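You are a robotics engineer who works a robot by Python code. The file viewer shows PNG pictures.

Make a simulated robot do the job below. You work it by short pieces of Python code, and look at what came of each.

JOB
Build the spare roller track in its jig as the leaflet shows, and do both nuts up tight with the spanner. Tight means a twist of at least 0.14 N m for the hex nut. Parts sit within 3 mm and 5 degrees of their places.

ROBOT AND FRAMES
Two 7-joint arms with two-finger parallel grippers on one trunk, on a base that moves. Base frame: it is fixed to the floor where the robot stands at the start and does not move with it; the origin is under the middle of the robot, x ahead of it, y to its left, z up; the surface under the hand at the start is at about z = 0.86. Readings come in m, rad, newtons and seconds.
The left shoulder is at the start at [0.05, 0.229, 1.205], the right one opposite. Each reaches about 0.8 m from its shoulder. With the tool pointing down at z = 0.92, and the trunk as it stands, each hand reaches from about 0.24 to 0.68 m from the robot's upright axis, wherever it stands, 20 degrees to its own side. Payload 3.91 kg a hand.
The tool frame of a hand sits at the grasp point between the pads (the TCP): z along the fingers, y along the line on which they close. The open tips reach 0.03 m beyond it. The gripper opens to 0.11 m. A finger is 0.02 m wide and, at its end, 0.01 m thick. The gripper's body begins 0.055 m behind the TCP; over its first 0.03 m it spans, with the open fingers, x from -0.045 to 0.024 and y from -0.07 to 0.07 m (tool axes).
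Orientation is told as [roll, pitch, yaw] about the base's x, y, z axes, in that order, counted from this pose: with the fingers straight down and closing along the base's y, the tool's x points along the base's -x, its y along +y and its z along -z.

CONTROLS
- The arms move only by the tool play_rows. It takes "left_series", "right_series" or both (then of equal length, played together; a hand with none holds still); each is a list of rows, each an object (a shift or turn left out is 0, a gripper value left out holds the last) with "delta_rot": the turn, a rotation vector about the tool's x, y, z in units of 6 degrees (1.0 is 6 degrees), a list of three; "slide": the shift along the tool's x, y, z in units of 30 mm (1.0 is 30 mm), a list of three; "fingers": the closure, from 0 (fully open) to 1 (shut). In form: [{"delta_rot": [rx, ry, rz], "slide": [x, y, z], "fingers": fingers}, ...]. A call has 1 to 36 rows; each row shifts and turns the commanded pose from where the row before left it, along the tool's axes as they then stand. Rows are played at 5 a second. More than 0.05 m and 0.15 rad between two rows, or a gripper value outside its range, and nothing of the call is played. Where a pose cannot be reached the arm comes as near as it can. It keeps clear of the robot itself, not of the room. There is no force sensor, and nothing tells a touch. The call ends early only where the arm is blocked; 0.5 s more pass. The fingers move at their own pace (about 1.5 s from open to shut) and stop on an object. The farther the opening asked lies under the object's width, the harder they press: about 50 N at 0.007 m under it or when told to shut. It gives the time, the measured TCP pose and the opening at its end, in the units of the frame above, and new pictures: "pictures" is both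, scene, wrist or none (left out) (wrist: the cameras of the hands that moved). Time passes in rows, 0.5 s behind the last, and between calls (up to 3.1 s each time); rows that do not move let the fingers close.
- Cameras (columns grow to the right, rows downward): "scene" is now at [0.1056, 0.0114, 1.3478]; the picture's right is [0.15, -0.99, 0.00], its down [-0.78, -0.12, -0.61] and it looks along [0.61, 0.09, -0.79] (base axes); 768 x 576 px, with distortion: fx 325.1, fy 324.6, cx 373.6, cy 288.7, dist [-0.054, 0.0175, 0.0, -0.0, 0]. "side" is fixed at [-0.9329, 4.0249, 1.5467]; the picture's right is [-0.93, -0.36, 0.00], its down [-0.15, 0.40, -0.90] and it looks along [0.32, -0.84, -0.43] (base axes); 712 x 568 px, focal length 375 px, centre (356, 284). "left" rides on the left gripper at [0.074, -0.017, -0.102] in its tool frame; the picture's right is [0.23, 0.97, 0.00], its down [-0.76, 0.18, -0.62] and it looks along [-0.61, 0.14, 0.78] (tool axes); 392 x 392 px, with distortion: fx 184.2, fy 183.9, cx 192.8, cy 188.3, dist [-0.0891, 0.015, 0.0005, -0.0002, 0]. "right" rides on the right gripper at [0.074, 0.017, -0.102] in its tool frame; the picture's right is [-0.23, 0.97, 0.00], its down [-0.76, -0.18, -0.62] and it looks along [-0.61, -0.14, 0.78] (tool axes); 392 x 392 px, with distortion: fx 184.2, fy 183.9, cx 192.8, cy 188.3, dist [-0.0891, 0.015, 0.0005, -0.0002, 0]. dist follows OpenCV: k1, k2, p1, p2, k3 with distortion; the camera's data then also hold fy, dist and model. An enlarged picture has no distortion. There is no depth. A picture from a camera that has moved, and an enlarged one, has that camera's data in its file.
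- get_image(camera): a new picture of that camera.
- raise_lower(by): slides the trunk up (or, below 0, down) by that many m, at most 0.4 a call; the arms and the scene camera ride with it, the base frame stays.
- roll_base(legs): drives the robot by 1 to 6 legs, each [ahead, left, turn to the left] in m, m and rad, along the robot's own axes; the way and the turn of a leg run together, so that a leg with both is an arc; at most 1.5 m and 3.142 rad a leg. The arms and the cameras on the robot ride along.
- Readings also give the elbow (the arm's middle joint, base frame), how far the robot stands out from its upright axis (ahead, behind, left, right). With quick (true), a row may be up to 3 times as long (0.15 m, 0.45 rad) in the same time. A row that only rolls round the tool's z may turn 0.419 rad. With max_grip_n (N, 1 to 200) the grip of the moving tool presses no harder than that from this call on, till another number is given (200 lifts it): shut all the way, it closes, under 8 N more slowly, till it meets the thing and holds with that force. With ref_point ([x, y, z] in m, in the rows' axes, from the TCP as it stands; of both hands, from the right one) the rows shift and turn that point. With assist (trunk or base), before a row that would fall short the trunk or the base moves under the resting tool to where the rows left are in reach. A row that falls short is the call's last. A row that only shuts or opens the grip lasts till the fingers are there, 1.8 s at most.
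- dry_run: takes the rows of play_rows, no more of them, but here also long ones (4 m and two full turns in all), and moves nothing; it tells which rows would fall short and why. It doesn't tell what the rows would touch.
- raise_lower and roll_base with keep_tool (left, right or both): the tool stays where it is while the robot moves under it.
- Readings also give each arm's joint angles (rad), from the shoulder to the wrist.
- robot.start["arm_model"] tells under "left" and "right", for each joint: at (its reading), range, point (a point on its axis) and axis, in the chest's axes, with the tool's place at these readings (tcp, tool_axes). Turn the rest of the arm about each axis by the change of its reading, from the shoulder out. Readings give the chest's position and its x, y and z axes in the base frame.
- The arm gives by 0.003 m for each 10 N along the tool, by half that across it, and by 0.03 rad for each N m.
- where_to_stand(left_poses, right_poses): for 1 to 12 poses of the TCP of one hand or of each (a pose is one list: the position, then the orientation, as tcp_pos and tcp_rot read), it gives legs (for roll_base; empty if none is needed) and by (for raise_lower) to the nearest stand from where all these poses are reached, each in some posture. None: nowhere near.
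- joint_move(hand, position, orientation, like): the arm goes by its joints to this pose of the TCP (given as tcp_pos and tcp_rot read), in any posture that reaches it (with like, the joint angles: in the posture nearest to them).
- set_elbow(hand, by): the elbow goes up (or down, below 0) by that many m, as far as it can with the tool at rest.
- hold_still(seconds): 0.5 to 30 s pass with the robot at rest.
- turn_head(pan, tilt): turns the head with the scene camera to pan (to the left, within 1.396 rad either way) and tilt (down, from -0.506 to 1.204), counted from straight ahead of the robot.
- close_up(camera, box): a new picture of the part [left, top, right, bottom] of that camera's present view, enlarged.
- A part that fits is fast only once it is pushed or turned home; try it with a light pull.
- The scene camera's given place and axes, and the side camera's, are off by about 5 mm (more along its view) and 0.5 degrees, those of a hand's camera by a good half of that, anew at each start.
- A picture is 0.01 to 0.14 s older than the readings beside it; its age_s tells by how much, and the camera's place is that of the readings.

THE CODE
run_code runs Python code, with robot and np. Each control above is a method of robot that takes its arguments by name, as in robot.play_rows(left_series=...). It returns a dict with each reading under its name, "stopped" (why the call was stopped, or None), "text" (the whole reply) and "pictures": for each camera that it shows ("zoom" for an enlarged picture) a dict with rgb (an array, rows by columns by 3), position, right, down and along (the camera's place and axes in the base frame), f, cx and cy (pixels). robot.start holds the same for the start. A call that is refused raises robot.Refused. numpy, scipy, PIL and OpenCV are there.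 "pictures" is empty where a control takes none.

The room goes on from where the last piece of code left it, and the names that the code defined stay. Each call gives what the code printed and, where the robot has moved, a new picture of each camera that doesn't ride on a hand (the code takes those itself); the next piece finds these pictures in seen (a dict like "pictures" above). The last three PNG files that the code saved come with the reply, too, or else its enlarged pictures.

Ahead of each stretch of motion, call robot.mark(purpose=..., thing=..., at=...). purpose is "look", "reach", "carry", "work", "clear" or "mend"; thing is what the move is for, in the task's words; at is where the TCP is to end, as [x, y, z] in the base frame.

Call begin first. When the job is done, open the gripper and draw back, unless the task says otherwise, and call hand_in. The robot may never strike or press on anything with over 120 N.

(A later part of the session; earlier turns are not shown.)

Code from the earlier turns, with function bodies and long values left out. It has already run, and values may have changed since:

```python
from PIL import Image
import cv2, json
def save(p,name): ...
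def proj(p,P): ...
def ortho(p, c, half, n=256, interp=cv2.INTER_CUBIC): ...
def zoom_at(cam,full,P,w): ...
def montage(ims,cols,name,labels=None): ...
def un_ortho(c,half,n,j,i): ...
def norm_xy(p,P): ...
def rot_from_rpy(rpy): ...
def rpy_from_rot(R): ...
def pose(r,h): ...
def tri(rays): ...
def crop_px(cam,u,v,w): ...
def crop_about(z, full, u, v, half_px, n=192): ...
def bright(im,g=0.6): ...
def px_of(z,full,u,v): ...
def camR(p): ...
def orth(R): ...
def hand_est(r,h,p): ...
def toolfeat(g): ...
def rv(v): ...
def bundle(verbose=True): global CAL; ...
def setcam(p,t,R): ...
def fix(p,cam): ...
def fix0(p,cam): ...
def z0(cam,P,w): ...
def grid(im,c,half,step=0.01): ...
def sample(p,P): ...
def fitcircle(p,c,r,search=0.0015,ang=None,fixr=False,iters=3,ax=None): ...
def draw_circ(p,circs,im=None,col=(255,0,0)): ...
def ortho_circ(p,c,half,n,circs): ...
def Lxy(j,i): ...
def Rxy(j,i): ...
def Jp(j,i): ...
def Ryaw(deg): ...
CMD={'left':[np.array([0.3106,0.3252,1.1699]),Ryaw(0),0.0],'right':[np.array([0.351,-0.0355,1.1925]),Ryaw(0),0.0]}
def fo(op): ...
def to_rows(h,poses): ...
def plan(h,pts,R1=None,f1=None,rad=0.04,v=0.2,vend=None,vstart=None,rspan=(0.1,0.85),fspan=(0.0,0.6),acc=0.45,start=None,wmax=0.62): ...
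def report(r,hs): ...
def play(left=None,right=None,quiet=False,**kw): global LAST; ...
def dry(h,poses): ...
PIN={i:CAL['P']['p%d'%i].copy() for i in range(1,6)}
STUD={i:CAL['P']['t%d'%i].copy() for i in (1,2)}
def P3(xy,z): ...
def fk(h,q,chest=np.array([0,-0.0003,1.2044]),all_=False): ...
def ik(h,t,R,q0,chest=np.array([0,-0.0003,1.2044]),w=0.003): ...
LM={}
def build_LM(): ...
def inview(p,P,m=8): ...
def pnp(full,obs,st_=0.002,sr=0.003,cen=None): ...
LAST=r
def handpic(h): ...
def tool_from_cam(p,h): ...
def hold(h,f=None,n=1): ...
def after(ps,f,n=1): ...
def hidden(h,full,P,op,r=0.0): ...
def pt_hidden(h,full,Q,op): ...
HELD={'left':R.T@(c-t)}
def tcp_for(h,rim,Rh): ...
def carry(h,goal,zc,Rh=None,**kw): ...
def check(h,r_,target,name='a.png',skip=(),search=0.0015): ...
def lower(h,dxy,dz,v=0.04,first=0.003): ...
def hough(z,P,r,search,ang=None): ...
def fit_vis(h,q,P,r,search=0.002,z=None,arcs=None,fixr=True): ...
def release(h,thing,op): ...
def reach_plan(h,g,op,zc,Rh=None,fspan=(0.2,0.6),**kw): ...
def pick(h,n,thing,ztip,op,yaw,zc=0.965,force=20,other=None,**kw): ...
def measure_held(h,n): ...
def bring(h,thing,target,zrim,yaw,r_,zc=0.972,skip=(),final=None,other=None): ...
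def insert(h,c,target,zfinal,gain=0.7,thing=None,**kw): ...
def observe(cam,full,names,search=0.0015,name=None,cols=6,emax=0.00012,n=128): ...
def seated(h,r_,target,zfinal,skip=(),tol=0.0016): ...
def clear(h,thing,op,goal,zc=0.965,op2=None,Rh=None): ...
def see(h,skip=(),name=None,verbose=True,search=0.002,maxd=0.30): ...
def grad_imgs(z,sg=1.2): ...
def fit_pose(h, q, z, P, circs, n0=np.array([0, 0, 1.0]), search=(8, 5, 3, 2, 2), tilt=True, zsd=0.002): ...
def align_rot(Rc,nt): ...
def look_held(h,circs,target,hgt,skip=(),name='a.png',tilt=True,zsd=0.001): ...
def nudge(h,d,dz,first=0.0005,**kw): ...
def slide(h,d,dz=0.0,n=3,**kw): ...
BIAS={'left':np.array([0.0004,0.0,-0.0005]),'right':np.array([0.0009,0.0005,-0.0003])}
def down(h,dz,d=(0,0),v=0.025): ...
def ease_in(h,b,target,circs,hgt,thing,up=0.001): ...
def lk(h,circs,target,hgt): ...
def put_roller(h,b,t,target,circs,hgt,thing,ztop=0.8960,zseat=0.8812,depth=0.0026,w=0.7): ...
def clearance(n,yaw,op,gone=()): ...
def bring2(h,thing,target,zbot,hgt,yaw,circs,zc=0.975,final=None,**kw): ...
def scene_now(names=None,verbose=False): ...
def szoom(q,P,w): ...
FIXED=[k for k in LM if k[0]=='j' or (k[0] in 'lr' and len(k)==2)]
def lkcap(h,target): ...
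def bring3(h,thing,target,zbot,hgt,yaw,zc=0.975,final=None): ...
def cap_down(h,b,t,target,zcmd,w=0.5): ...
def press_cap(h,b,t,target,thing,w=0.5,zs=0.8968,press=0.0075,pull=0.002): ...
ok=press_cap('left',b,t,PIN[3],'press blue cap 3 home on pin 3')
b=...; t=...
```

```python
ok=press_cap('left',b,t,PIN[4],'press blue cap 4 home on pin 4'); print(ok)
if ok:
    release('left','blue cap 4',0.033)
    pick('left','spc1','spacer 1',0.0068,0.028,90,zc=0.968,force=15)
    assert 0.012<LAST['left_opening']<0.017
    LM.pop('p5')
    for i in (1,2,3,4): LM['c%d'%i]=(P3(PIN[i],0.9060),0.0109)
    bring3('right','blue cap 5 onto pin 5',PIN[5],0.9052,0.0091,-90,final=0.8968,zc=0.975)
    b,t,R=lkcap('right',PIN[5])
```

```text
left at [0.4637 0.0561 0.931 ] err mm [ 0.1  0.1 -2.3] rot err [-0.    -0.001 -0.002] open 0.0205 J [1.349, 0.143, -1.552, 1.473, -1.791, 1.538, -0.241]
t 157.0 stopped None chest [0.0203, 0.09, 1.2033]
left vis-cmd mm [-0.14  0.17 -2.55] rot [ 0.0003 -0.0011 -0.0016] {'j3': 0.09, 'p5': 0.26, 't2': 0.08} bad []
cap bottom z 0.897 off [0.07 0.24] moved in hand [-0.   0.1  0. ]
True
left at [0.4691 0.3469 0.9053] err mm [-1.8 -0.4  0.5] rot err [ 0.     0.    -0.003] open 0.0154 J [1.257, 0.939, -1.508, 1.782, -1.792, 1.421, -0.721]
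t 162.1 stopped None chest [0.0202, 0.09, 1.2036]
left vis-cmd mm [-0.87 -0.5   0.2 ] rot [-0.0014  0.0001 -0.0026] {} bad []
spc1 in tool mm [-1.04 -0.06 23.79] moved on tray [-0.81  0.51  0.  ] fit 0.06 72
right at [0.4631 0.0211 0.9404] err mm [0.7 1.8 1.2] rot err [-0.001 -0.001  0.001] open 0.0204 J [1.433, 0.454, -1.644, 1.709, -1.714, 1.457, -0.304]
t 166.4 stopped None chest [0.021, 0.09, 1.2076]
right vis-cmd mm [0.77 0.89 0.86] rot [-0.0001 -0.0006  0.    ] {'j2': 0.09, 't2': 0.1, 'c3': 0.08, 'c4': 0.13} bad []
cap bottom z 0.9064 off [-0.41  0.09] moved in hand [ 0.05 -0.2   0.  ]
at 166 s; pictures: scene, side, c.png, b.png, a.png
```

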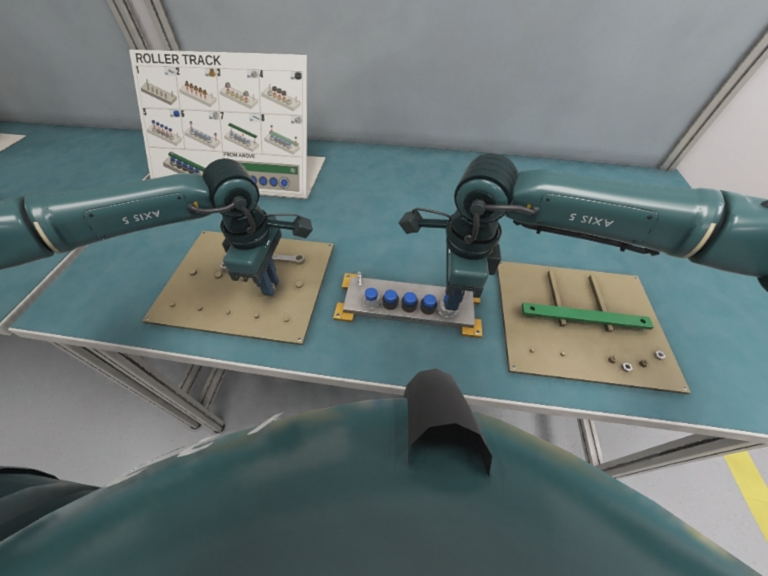

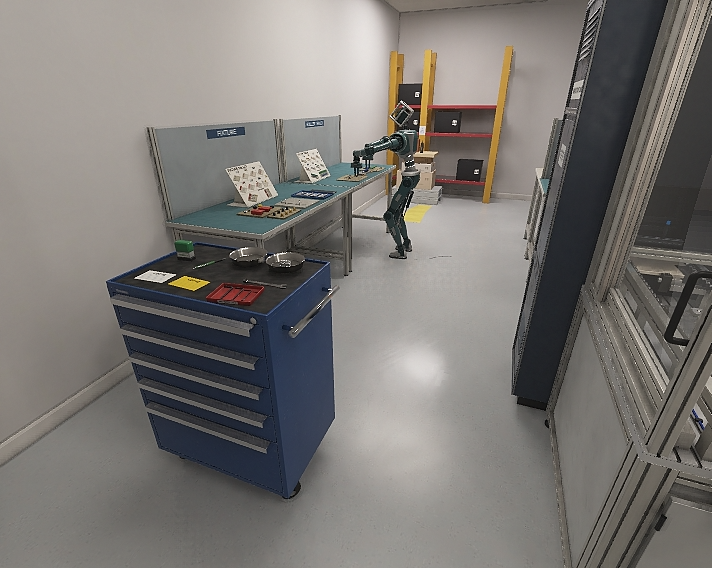

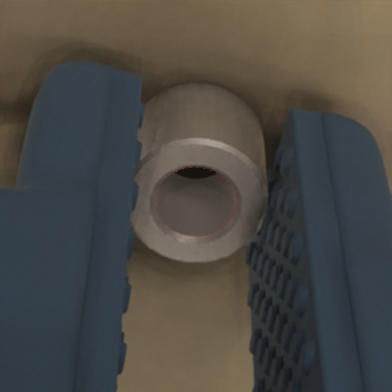

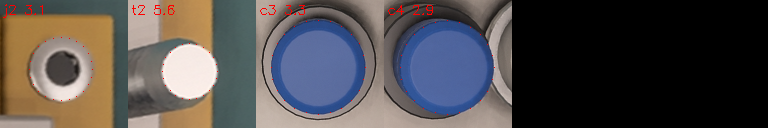

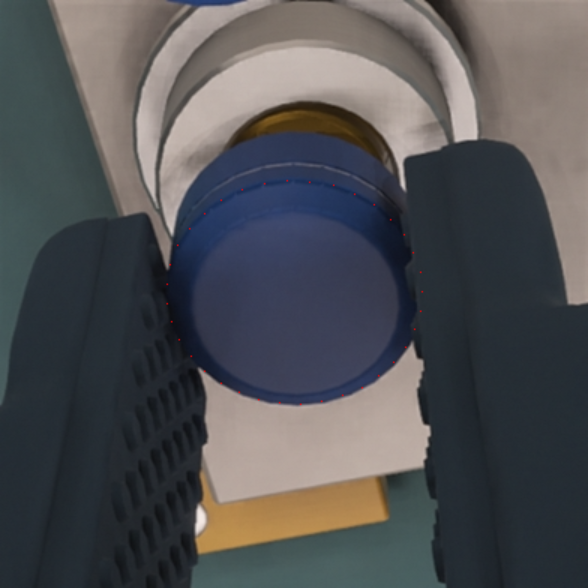

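```python
ok=press_cap('right',b,t,PIN[5],'press blue cap 5 home on pin 5',pull=0.003); print(ok)
sq=scene_now(FIXED+['nut1','nut2'],True)
cB=np.array([0.484,-0.224,0.886])
zb=szoom(sq,cB,165)
Image.fromarray(grid(ortho(zb,cB,0.125,1250),cB,0.125,0.01)[450:800]).save('c.png')
for y in (-0.1265,-0.3185):
    rays=[]
    for nm,p in (('s0',None),('r0',None),('s1',None)):
        pass
print('done')
```

```text
right at [0.4636 0.0208 0.9312] err mm [ 1.   1.5 -1.4] rot err [-0.001  0.001  0.001] open 0.0204 J [1.424, 0.45, -1.669, 1.7, -1.723, 1.431, -0.305]
t 168.5 stopped None chest [0.0199, 0.0907, 1.2108]
right vis-cmd mm [ 0.93  0.72 -2.28] rot [-0.0015  0.0007 -0.0006] {'j2': 0.09, 't2': 0.07, 'c3': 0.13, 'c4': 0.17} bad []
cap bottom z 0.8967 off [-0.1  -0.18] moved in hand [ 0.03 -0.18  0.  ]
True
[-0.0001 -0.0002 -0.0004  0.0005 -0.0003  0.0002] {'j1': 0.15, 'j3': 0.16, 'j4': 0.09, 'l1': 0.31, 'l2': 0.28, 'l3': 0.15, 'l4': 0.21, 'r1': 0.05, 'r2': 0.14, 'r3': 0.04, 'r4': 0.07, 'nut1': 0.05, 'nut2': 0.21}
done
at 169 s; pictures: scene, side, b.png, a.png, c.png
```

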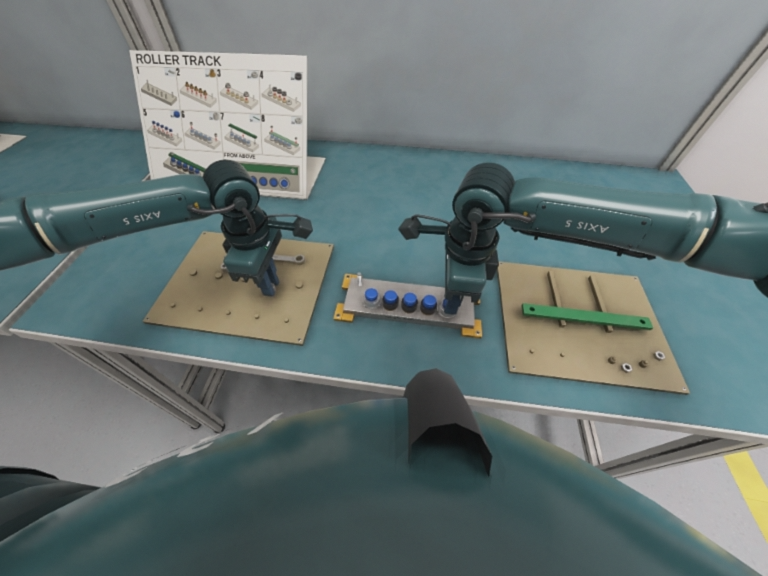

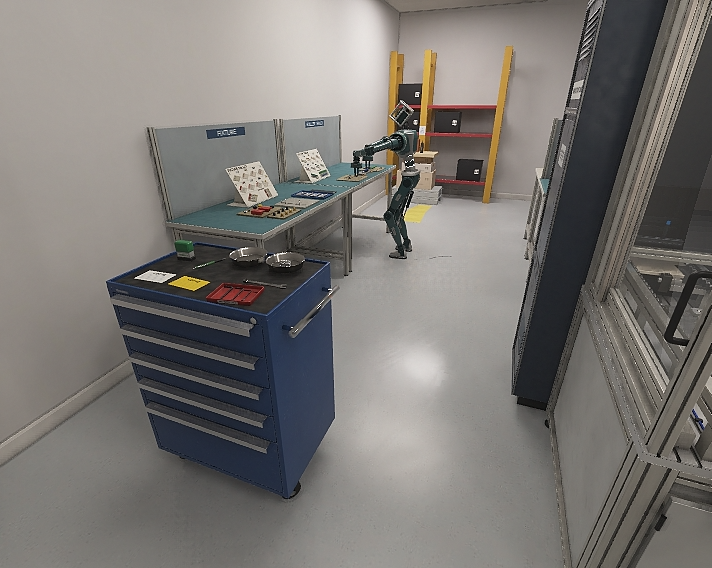

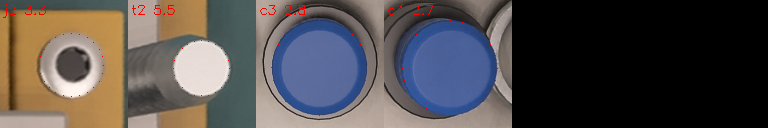

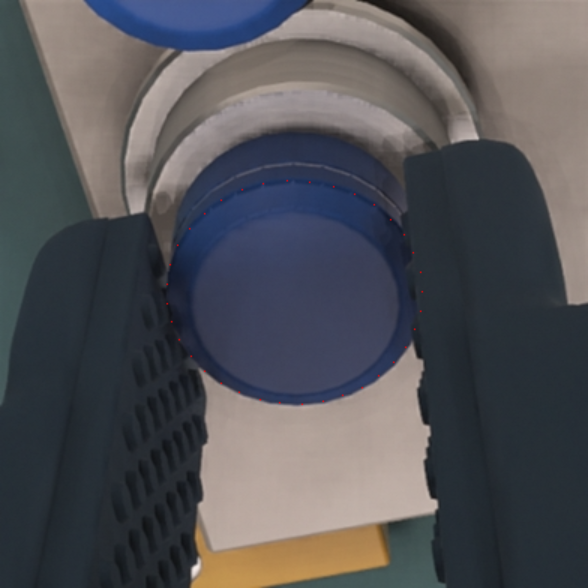

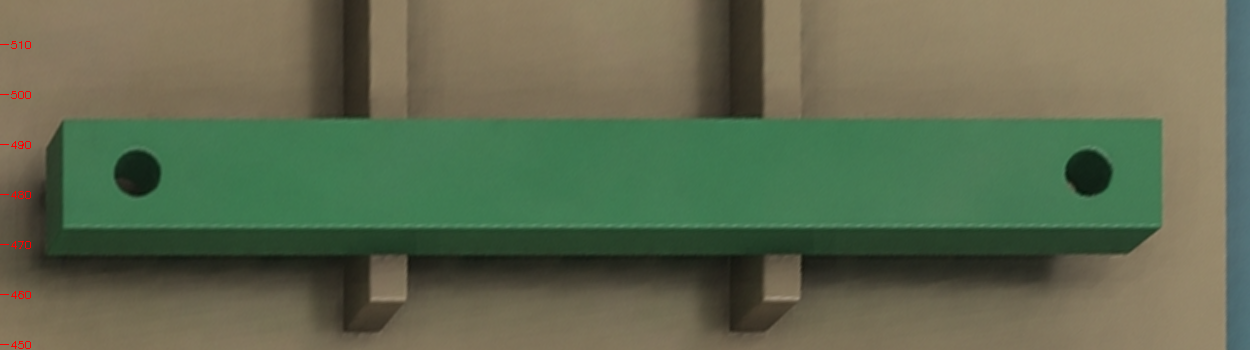

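```python
LM['c5']=(P3(PIN[5],0.9060),0.0109)
clear('right','blue cap 5',0.033,np.array([0.484,-0.29,0.965]),zc=0.972,op2=0.036)
SPC=[(0,0.0044,(0,360))]
def lksp(h,target,r_=0.0044,hgt=0.0132,skip=()):
    q,t,R=see(h,name='b.png',skip=skip); P=t+R@HELD[h]
    c,rr,e_,z,na=fit_vis(h,q,P,r_,search=0.0008)
    b=P+R[:,2]*hgt
    print('bottom z',round(b[2],4),'off',((b-target)[:2]*1000).round(2),'moved in hand',((c-P)*1000).round(2))
    Image.fromarray(cv2.resize(draw_circ(z,[(P,r_)]),(588,588))).save('a.png')
    return b,t,R
bring3('left','spacer 1 onto the right stud',STUD[2],0.912,0.0132,90,final=0.8785,zc=0.982)
b,t,R=lksp('left',STUD[2],skip=['t2'])
```

```text
right at [ 0.4836 -0.2898  0.9662] err mm [-0.4  0.2  1.2] rot err [ 0.002 -0.001  0.001] open 0.0365 J [1.445, 1.155, -1.578, 1.651, -1.63, 1.452, -1.072]
t 171.5 stopped None chest [0.0214, 0.0897, 1.2102]
left at [ 0.5011 -0.007   0.9484] err mm [-0.3  0.7 -1.3] rot err [ 0.     0.    -0.003] open 0.0154 J [1.37, -0.117, -1.515, 1.068, -1.784, 1.543, -0.391]
t 174.8 stopped None chest [0.0215, 0.0897, 1.2102]
left vis-cmd mm [ 0.73 -0.02 -1.88] rot [-0.002 -0.002 -0.003] {'j2': 0.07, 'j3': 0.14} bad []
bottom z 0.9108 off [ 0.71 -0.29] moved in hand [ 0.07 -0.02  0.  ]
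at 175 s; pictures: scene, side, b.png, a.png
```

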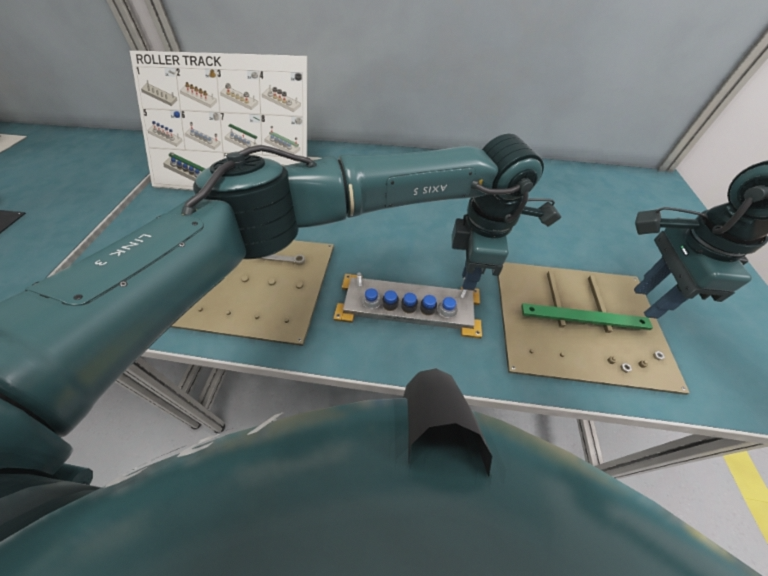

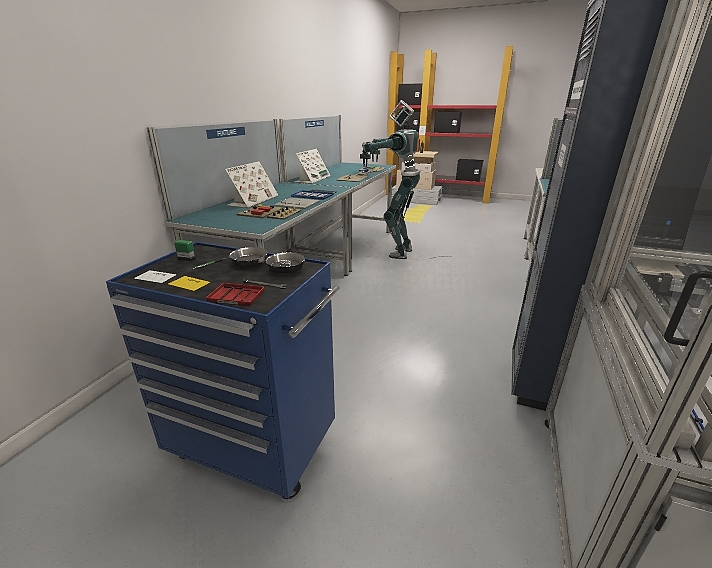

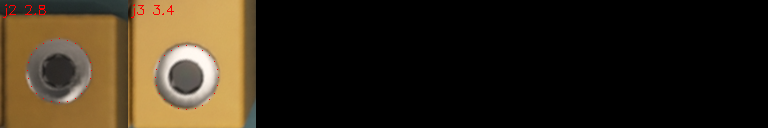

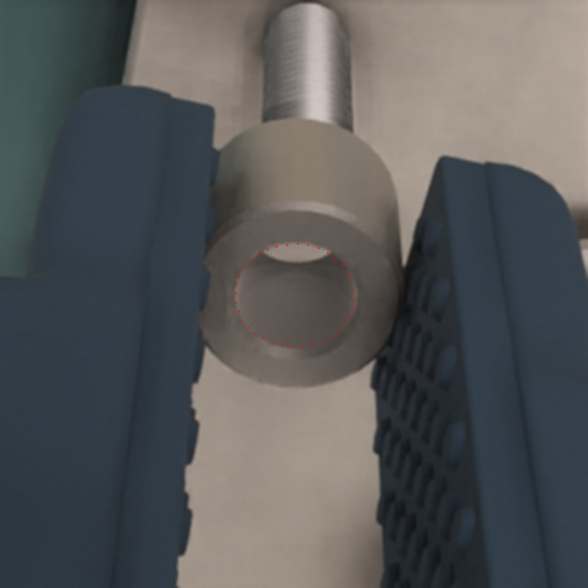

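```python
def put_spacer(h,b,t,target,skip,w=0.5):
    err=(t-CMD[h][0])[:2]; pred=w*err+(1-w)*BIAS[h][:2]
    down(h,b[2]-0.9035,(target-b)[:2]+err-pred,v=0.015)
    b,t,R=lksp(h,target,skip=skip)
    if b[2]>0.9058: print('NOT IN'); return False,b
    down(h,b[2]-0.8790,(target-b)[:2]*0.6,v=0.035)
    b,t,R=lksp(h,target,skip=skip)
    return b[2]<0.8815,b
ok,b=put_spacer('left',b,t,STUD[2],['t2']); print(ok)
```

```text
left at [ 0.5016 -0.0076  0.941 ] err mm [ 0.5 -0.1 -1.4] rot err [ 0.     0.    -0.003] open 0.0154 J [1.36, -0.117, -1.522, 1.065, -1.789, 1.531, -0.393]
t 175.9 stopped None chest [0.0214, 0.0897, 1.2102]
left vis-cmd mm [ 0.39 -0.37 -1.62] rot [-0.0002 -0.0024 -0.0021] {'j2': 0.08, 'j3': 0.1} bad []
bottom z 0.9038 off [-0.01 -0.4 ] moved in hand [-0.23 -0.04  0.  ]
left at [ 0.5019 -0.0069  0.9173] err mm [ 0.8  0.4 -0.3] rot err [ 0.     0.    -0.003] open 0.0154 J [1.321, -0.126, -1.548, 1.035, -1.81, 1.491, -0.407]
t 177.3 stopped None chest [0.0214, 0.0897, 1.2102]
left vis-cmd mm [ 0.61 -0.6  -1.14] rot [-0.0016 -0.0014 -0.0033] {'j2': 0.05, 'j3': 0.06} bad []
bottom z 0.8795 off [ 0.18 -0.44] moved in hand [0.67 0.27 0.  ]
True
at 177 s; pictures: scene, side, b.png, a.png
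```

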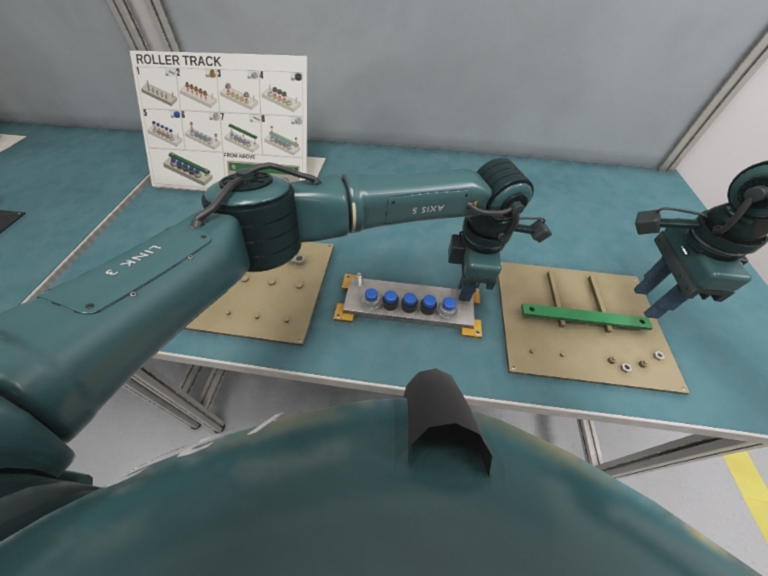

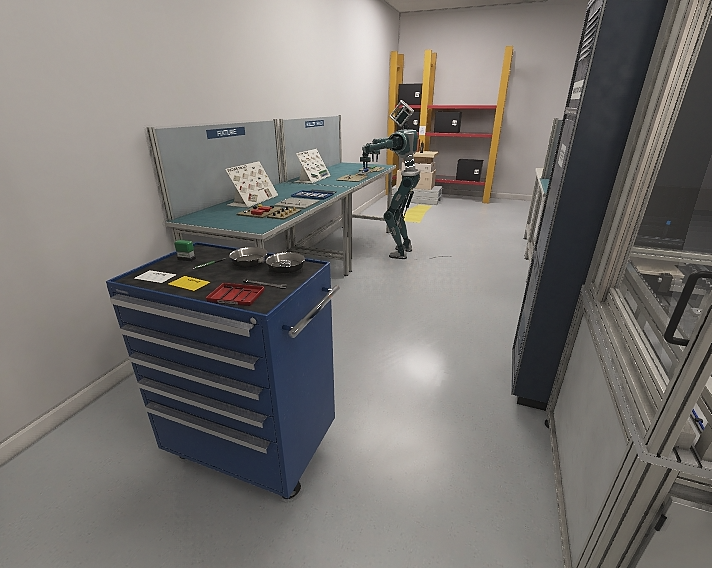

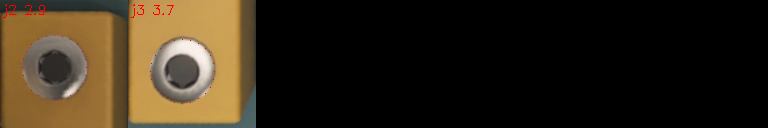

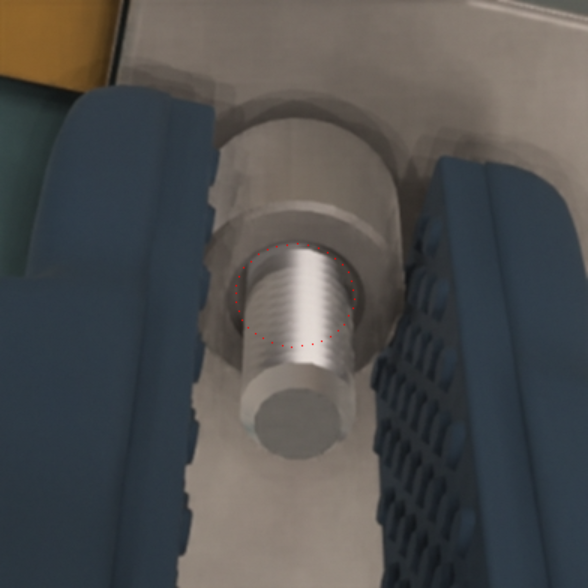

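```python
release('left','spacer 1',0.025)
pick('left','spc2','spacer 2',0.0068,0.028,90,zc=0.98,force=15)
assert 0.012<LAST['left_opening']<0.017
bring3('left','spacer 2 onto the left stud',STUD[1],0.912,0.0132,90,final=0.8785,zc=0.982)
b,t,R=lksp('left',STUD[1],skip=['t1'])
```

```text
left at [0.5067 0.4545 0.9024] err mm [-0.6 -0.8 -2.4] rot err [ 0.002  0.001 -0.003] open 0.0146 J [1.229, 1.031, -1.456, 1.51, -1.735, 1.384, -1.091]
t 183.0 stopped None chest [0.0214, 0.0897, 1.2102]
left vis-cmd mm [-0.26 -0.33 -2.44] rot [ 0.0022  0.0032 -0.0037] {} bad []
spc2 in tool mm [ 0.66 -0.16 21.16] moved on tray [-0.17 -0.94  0.  ] fit 0.05 72
left at [0.5013 0.1845 0.9454] err mm [ 0.1  0.1 -1.7] rot err [ 0.002  0.001 -0.003] open 0.0146 J [1.358, 0.473, -1.51, 1.58, -1.759, 1.538, -0.471]
t 186.1 stopped None chest [0.0203, 0.0909, 1.2085]
left vis-cmd mm [ 0.89 -0.37 -1.36] rot [-0.0001  0.0024 -0.0026] {'j4': 0.14, 'c1': 0.08, 'c2': 0.06, 'c3': 0.17} bad []
bottom z 0.9113 off [ 0.7  -0.58] moved in hand [0.02 0.07 0.  ]
at 186 s; pictures: scene, side, c.png, b.png, a.png
```

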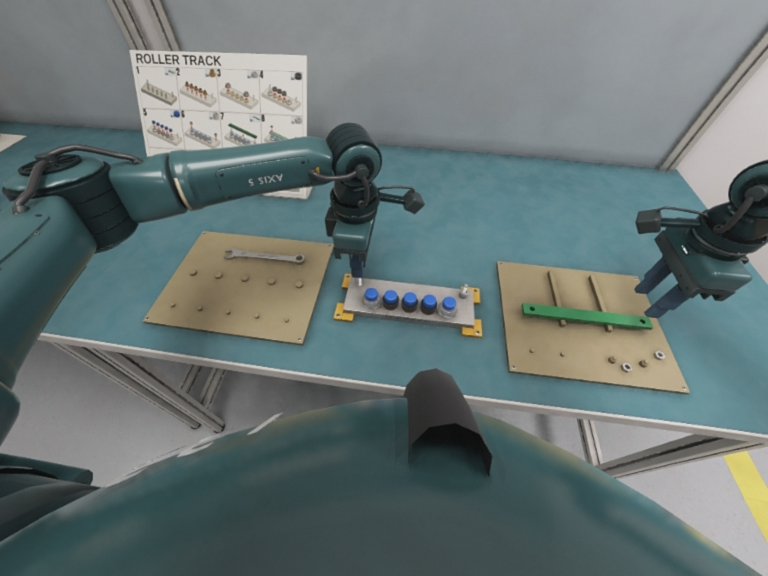

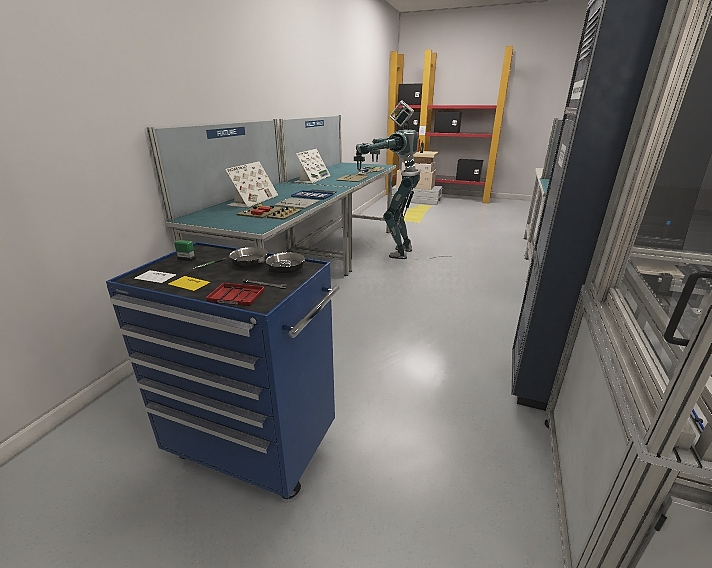

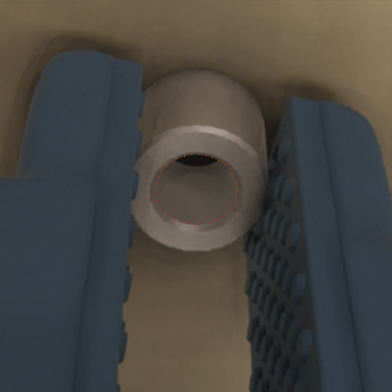

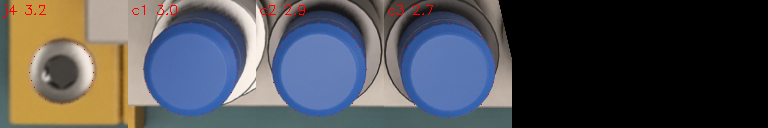

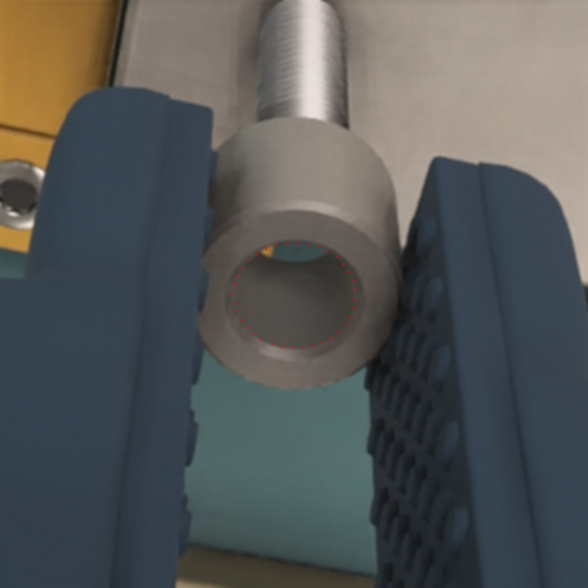

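```python
ok,b=put_spacer('left',b,t,STUD[1],['t1']); print(ok)
assert ok
clear('left','spacer 2',0.025,np.array([0.553,0.45,0.975]),zc=0.982,op2=0.03)
BAR=np.array([0.4843,-0.2216,0.886])
g=P3(BAR,0.8785+0.002+0.03); robot.mark(purpose='reach',thing='green bar',at=g.round(4).tolist())
g=g-BIAS['right']*[1,1,0]
ps=plan('right',[P3(g,0.958),g],f1=fo(0.036),rad=0.035,vend=(0.02,0.06))
play(right=after(ps+[ps[-1]],1.0),max_grip_n=30)
q,t,R=see('right',name='b.png')
Image.fromarray(q['rgb']).resize((784,784),Image.LANCZOS).save('a.png')
```

```text
left at [0.5012 0.1846 0.9377] err mm [ 0.3 -0.1 -1.5] rot err [ 0.002  0.003 -0.005] open 0.0146 J [1.346, 0.473, -1.517, 1.576, -1.77, 1.525, -0.473]
t 187.1 stopped None chest [0.0203, 0.0908, 1.2085]
left vis-cmd mm [ 0.28 -0.77 -1.46] rot [ 0.0015  0.0007 -0.0019] {'j4': 0.12, 'c1': 0.09, 'c2': 0.07, 'c3': 0.11} bad []
bottom z 0.9034 off [-0.16 -0.63] moved in hand [0.04 0.04 0.  ]
left at [0.5004 0.1851 0.9145] err mm [-0.6  0.1 -0.3] rot err [ 0.     0.003 -0.005] open 0.0145 J [1.309, 0.468, -1.538, 1.553, -1.801, 1.484, -0.482]
t 188.4 stopped None chest [0.0203, 0.0908, 1.2085]
left vis-cmd mm [ 0.38 -0.3  -0.87] rot [ 0.0012  0.0036 -0.001 ] {'j4': 0.06, 'c1': 0.11, 'c2': 0.04, 'c3': 0.1} bad []
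bottom z 0.8796 off [-0.05  0.21] moved in hand [-0.07 -0.04  0.  ]
True
left at [0.5529 0.4512 0.9735] err mm [-0.1  1.2 -1.5] rot err [-0.001  0.001 -0.003] open 0.0297 J [1.384, 0.923, -1.426, 1.346, -1.677, 1.539, -1.157]
t 191.4 stopped None chest [0.0203, 0.0909, 1.2085]
right at [ 0.4827 -0.2202  0.9105] err mm [-0.4  2.2  0. ] rot err [ 0.001  0.001 -0.001] open 0.0209 J [1.37, 1.016, -1.648, 1.691, -1.709, 1.339, -0.874]
t 193.9 stopped None chest [0.0203, 0.0908, 1.2085]
right vis-cmd mm [ 1.34  0.94 -0.33] rot [ 0.0001 -0.0008 -0.0003] {'nut1': 0.07} bad []
at 194 s; pictures: scene, side, b.png, a.png
```

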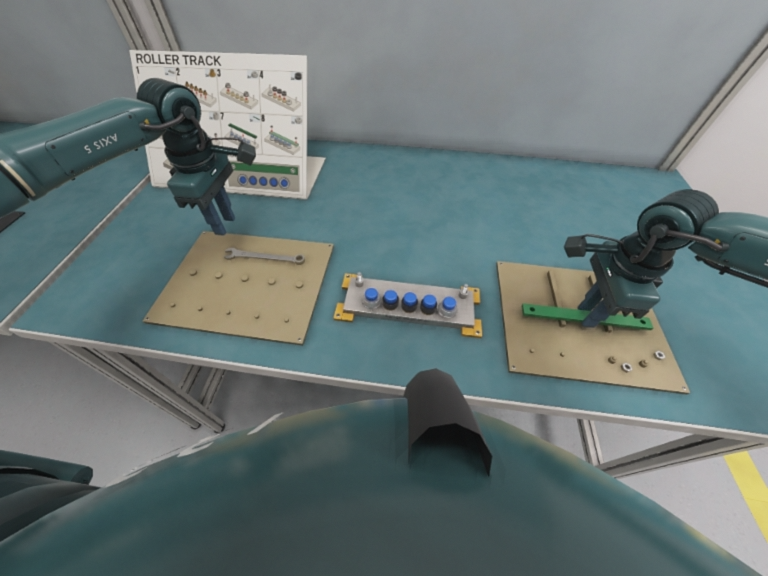

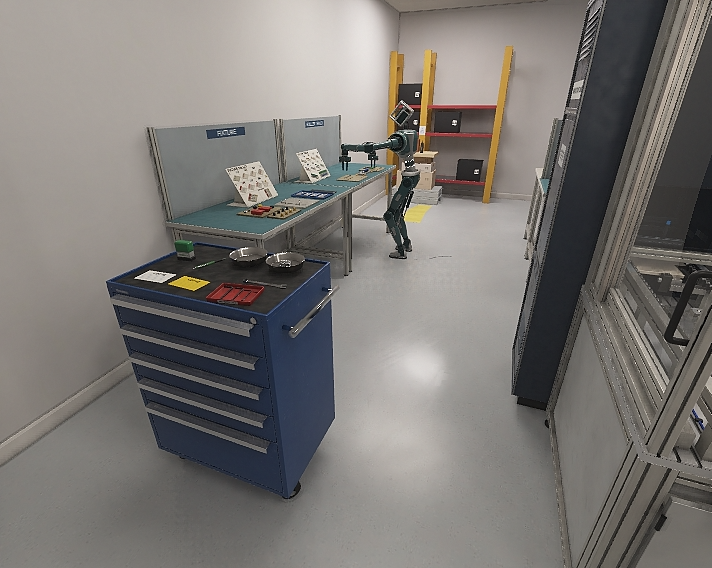

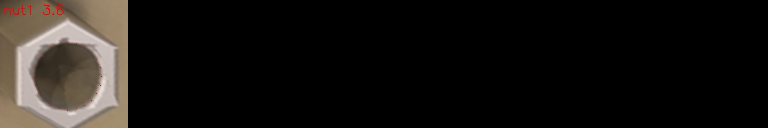

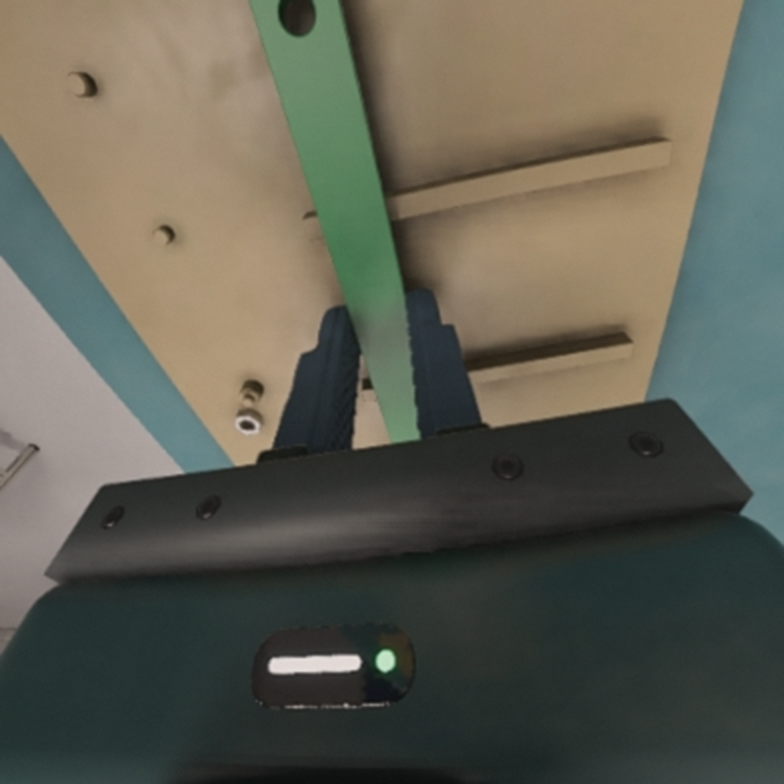

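```python
sq=scene_now(FIXED+['nut1'])
def hole_scene(sq,P,search=0.002):
    z=szoom(sq,P,100); c,sc=hough(z,P,0.0046,search); c,rr,e_=fitcircle(z,c,0.0046,search=0.0003,iters=1); return c,z
H1,_=hole_scene(sq,np.array([0.4843,-0.1265,0.886])); H2,_=hole_scene(sq,np.array([0.4843,-0.3167,0.886]))
zz=setcam(zoom_at('right',q,H1,60),q['position'],camR(q)); h1,sc=hough(zz,H1,0.0046,0.002)
print(H1.round(4),H2.round(4),h1.round(4),np.linalg.norm(H1-H2))
off=(h1-H1)*[1,1,0]
HB=[R.T@(H1+off-t),R.T@(H2+off-t)]; print(np.round(HB,4))
mid=(HB[0]+HB[1])/2; ax=Ryaw(-90)@(HB[0]-HB[1]); yawc=-90-np.degrees(np.arctan2(ax[1],ax[0])-np.arctan2(*(STUD[1]-STUD[2])[1::-1])); print(yawc)
HELD['right']=mid
bring3('right','green bar onto both studs',(STUD[1]+STUD[2])/2,0.9125,0.0077,yawc,final=0.8915,zc=0.985)
def lkbar():
    q,t,R=see('right',name='b.png',skip=['t1','t2']); Hs=[t+R@x for x in HB]
    sq=scene_now(FIXED); out=[]
    for k in (0,1):
        c,z=hole_scene(sq,Hs[k]); out.append(c)
        print('hole',k+1,'z',round(Hs[k][2],4),'hand est off',((Hs[k]-STUD[k+1])[:2]*1000).round(2),'scene off',((c-STUD[k+1])[:2]*1000).round(2))
    save(szoom(sq,(Hs[0]+Hs[1])/2,150),'c.png')
    zz=setcam(zoom_at('right',q,Hs[0],70),q['position'],camR(q)); h1,sc=hough(zz,Hs[0],0.0046,0.002); s1,sc=hough(zz,STUD[1],0.003,0.0015)
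    print('hand cam: hole',((h1-STUD[1])[:2]*1000).round(2),'stud',((s1-STUD[1])[:2]*1000).round(2))
    Image.fromarray(cv2.resize(draw_circ(zz,[(h1,0.0046),(s1,0.003)]),(588,588))).save('a.png')
    return Hs,out,t,R
Hs,out,t,R=lkbar()
```

```text
[ 0.4832 -0.1265  0.886 ] [ 0.4834 -0.3169  0.886 ] [ 0.4844 -0.127   0.886 ] 0.19038444799392076
[[ 0.0944 -0.      0.0242]
 [-0.0959  0.0002  0.0242]]
-90.0406667051057
right at [0.5017 0.0909 0.9443] err mm [ 1.4  2.2 -0.4] rot err [-0.001  0.001 -0.001] open 0.0209 J [1.464, 0.199, -1.649, 1.396, -1.658, 1.456, -0.365]
t 197.0 stopped None chest [0.0203, 0.0907, 1.2058]
right vis-cmd mm [ 1.79  0.81 -0.39] rot [0.     0.0011 0.0009] {'c1': 0.07, 'c2': 0.1} bad []
hole 1 z 0.9201 hand est off [0.47 0.01] scene off [-0.25  0.25]
hole 2 z 0.9201 hand est off [0.65 0.01] scene off [-0.18  0.46]
hand cam: hole [ 1.57 -0.99] stud [0.25 0.1 ]
at 197 s; pictures: scene, side, b.png, c.png, a.png
```

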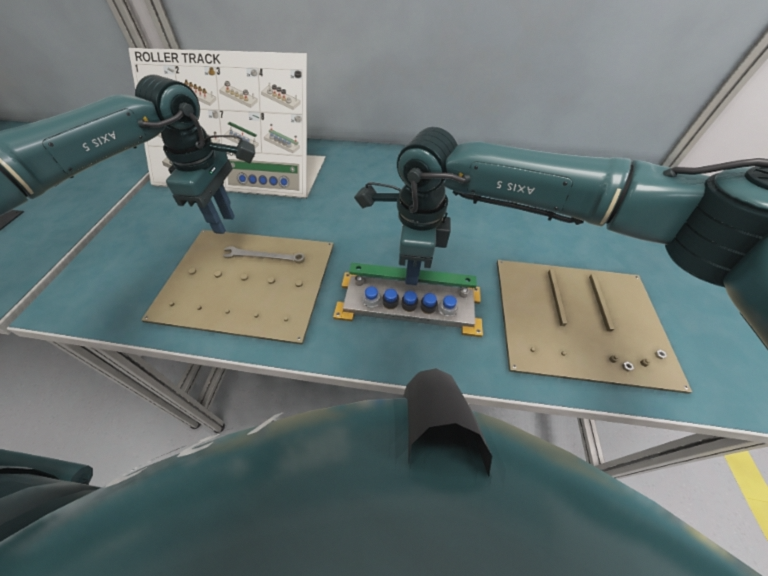

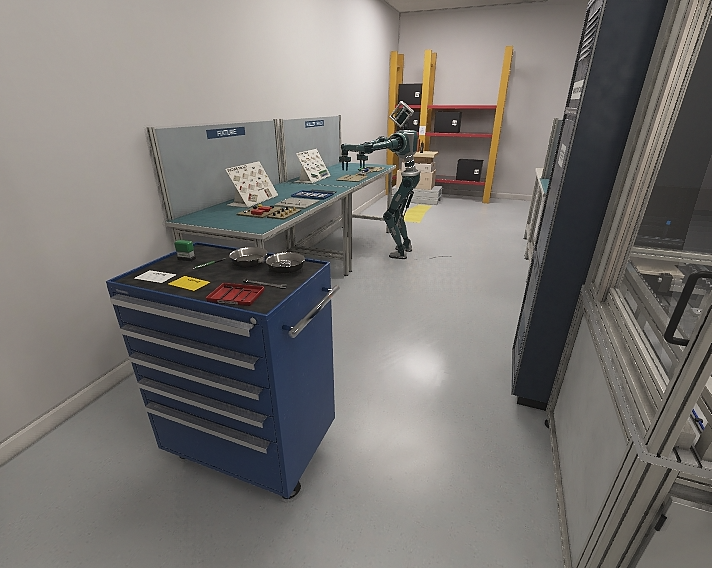

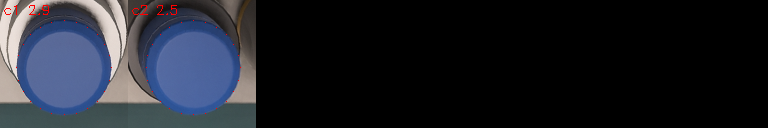

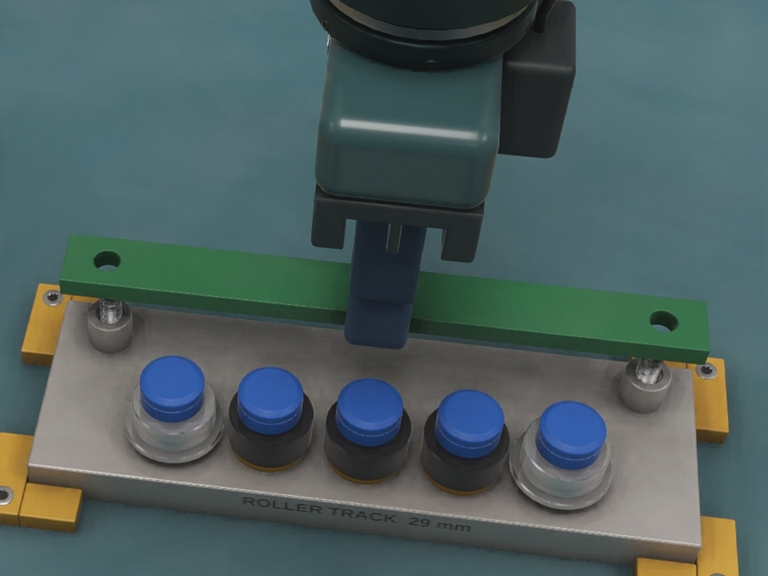

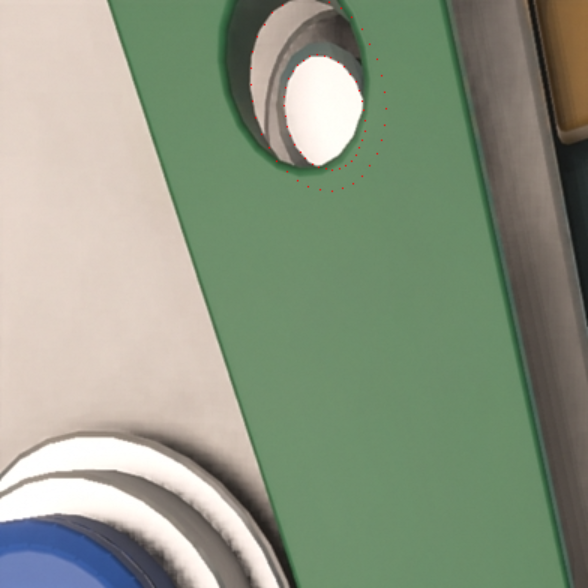

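```python
down('right',0.009,(0.0,0.0),v=0.015)
Hs,out,t,R=lkbar()
```

```text
right at [0.5016 0.0892 0.9355] err mm [ 1.3  0.5 -0.2] rot err [ 0.001  0.001 -0.001] open 0.0209 J [1.45, 0.197, -1.658, 1.391, -1.669, 1.44, -0.367]
t 198.3 stopped None chest [0.0203, 0.0907, 1.2058]
right vis-cmd mm [ 1.49  1.04 -0.41] rot [-0.0002 -0.0001  0.0017] {'c1': 0.04, 'c2': 0.1} bad []
hole 1 z 0.9111 hand est off [0.13 0.24] scene off [-0.27  0.5 ]
hole 2 z 0.9111 hand est off [0.45 0.24] scene off [-0.32  0.55]
hand cam: hole [-0.47  1.04] stud [0.2  0.05]
at 198 s; pictures: scene, side, b.png, c.png, a.png
```

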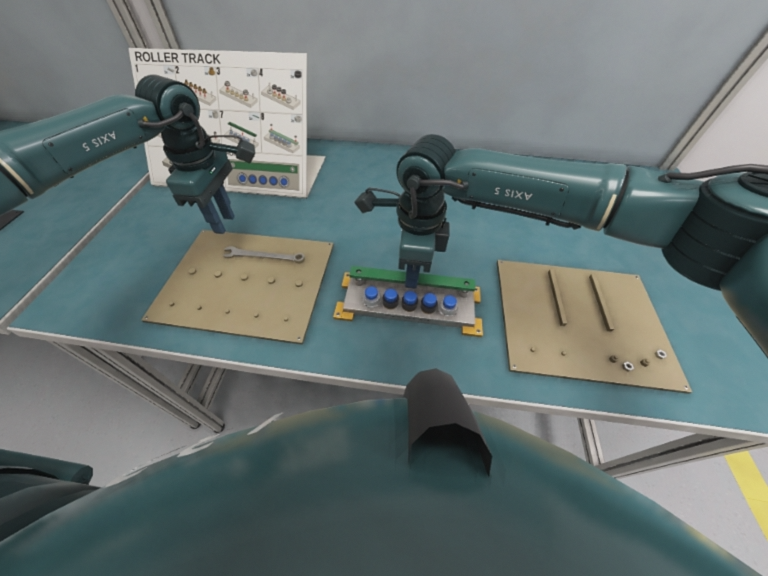

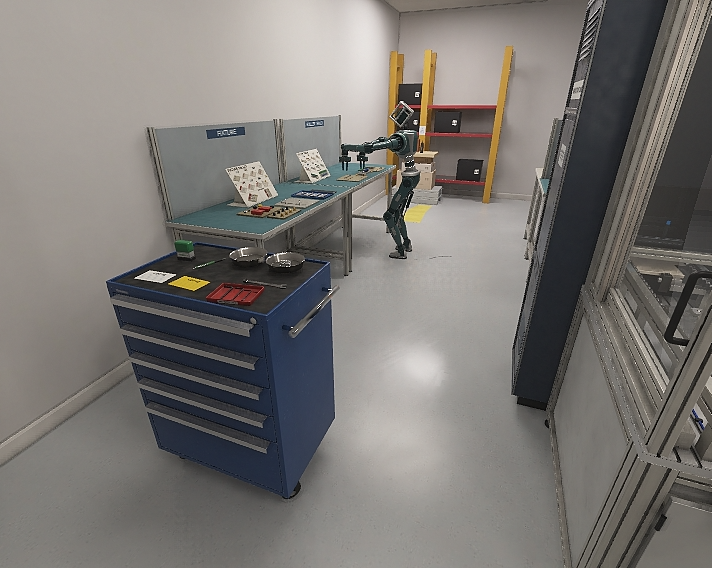

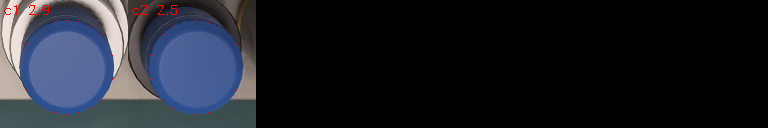

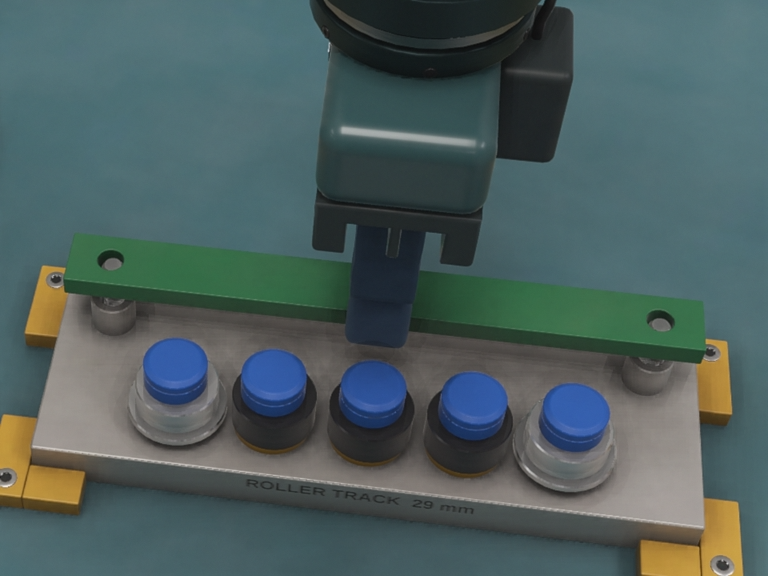

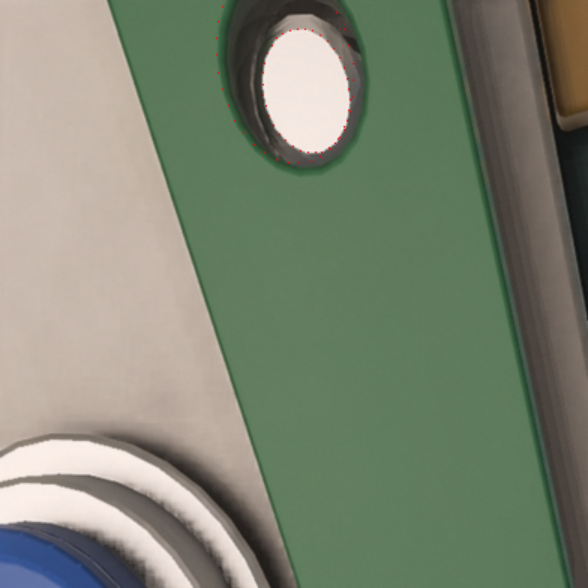

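```python
down('right',0.0118,(0.0,-0.0002),v=0.025)
Hs,out,t,R=lkbar()
```

```text
right at [0.5005 0.09   0.9238] err mm [ 0.2  1.5 -0.1] rot err [ 0.001  0.001 -0.001] open 0.0209 J [1.431, 0.194, -1.67, 1.382, -1.682, 1.422, -0.367]
t 199.2 stopped None chest [0.0203, 0.0907, 1.2058]
right vis-cmd mm [0.74 1.06 0.12] rot [-0.      0.0006  0.0018] {'c1': 0.05, 'c2': 0.08} bad []
hole 1 z 0.8998 hand est off [-0.64  0.06] scene off [-0.96  0.55]
hole 2 z 0.8998 hand est off [-0.3   0.06] scene off [-0.93  0.73]
hand cam: hole [-0.74  0.06] stud [0.15 0.  ]
at 199 s; pictures: scene, side, b.png, c.png, a.png
```

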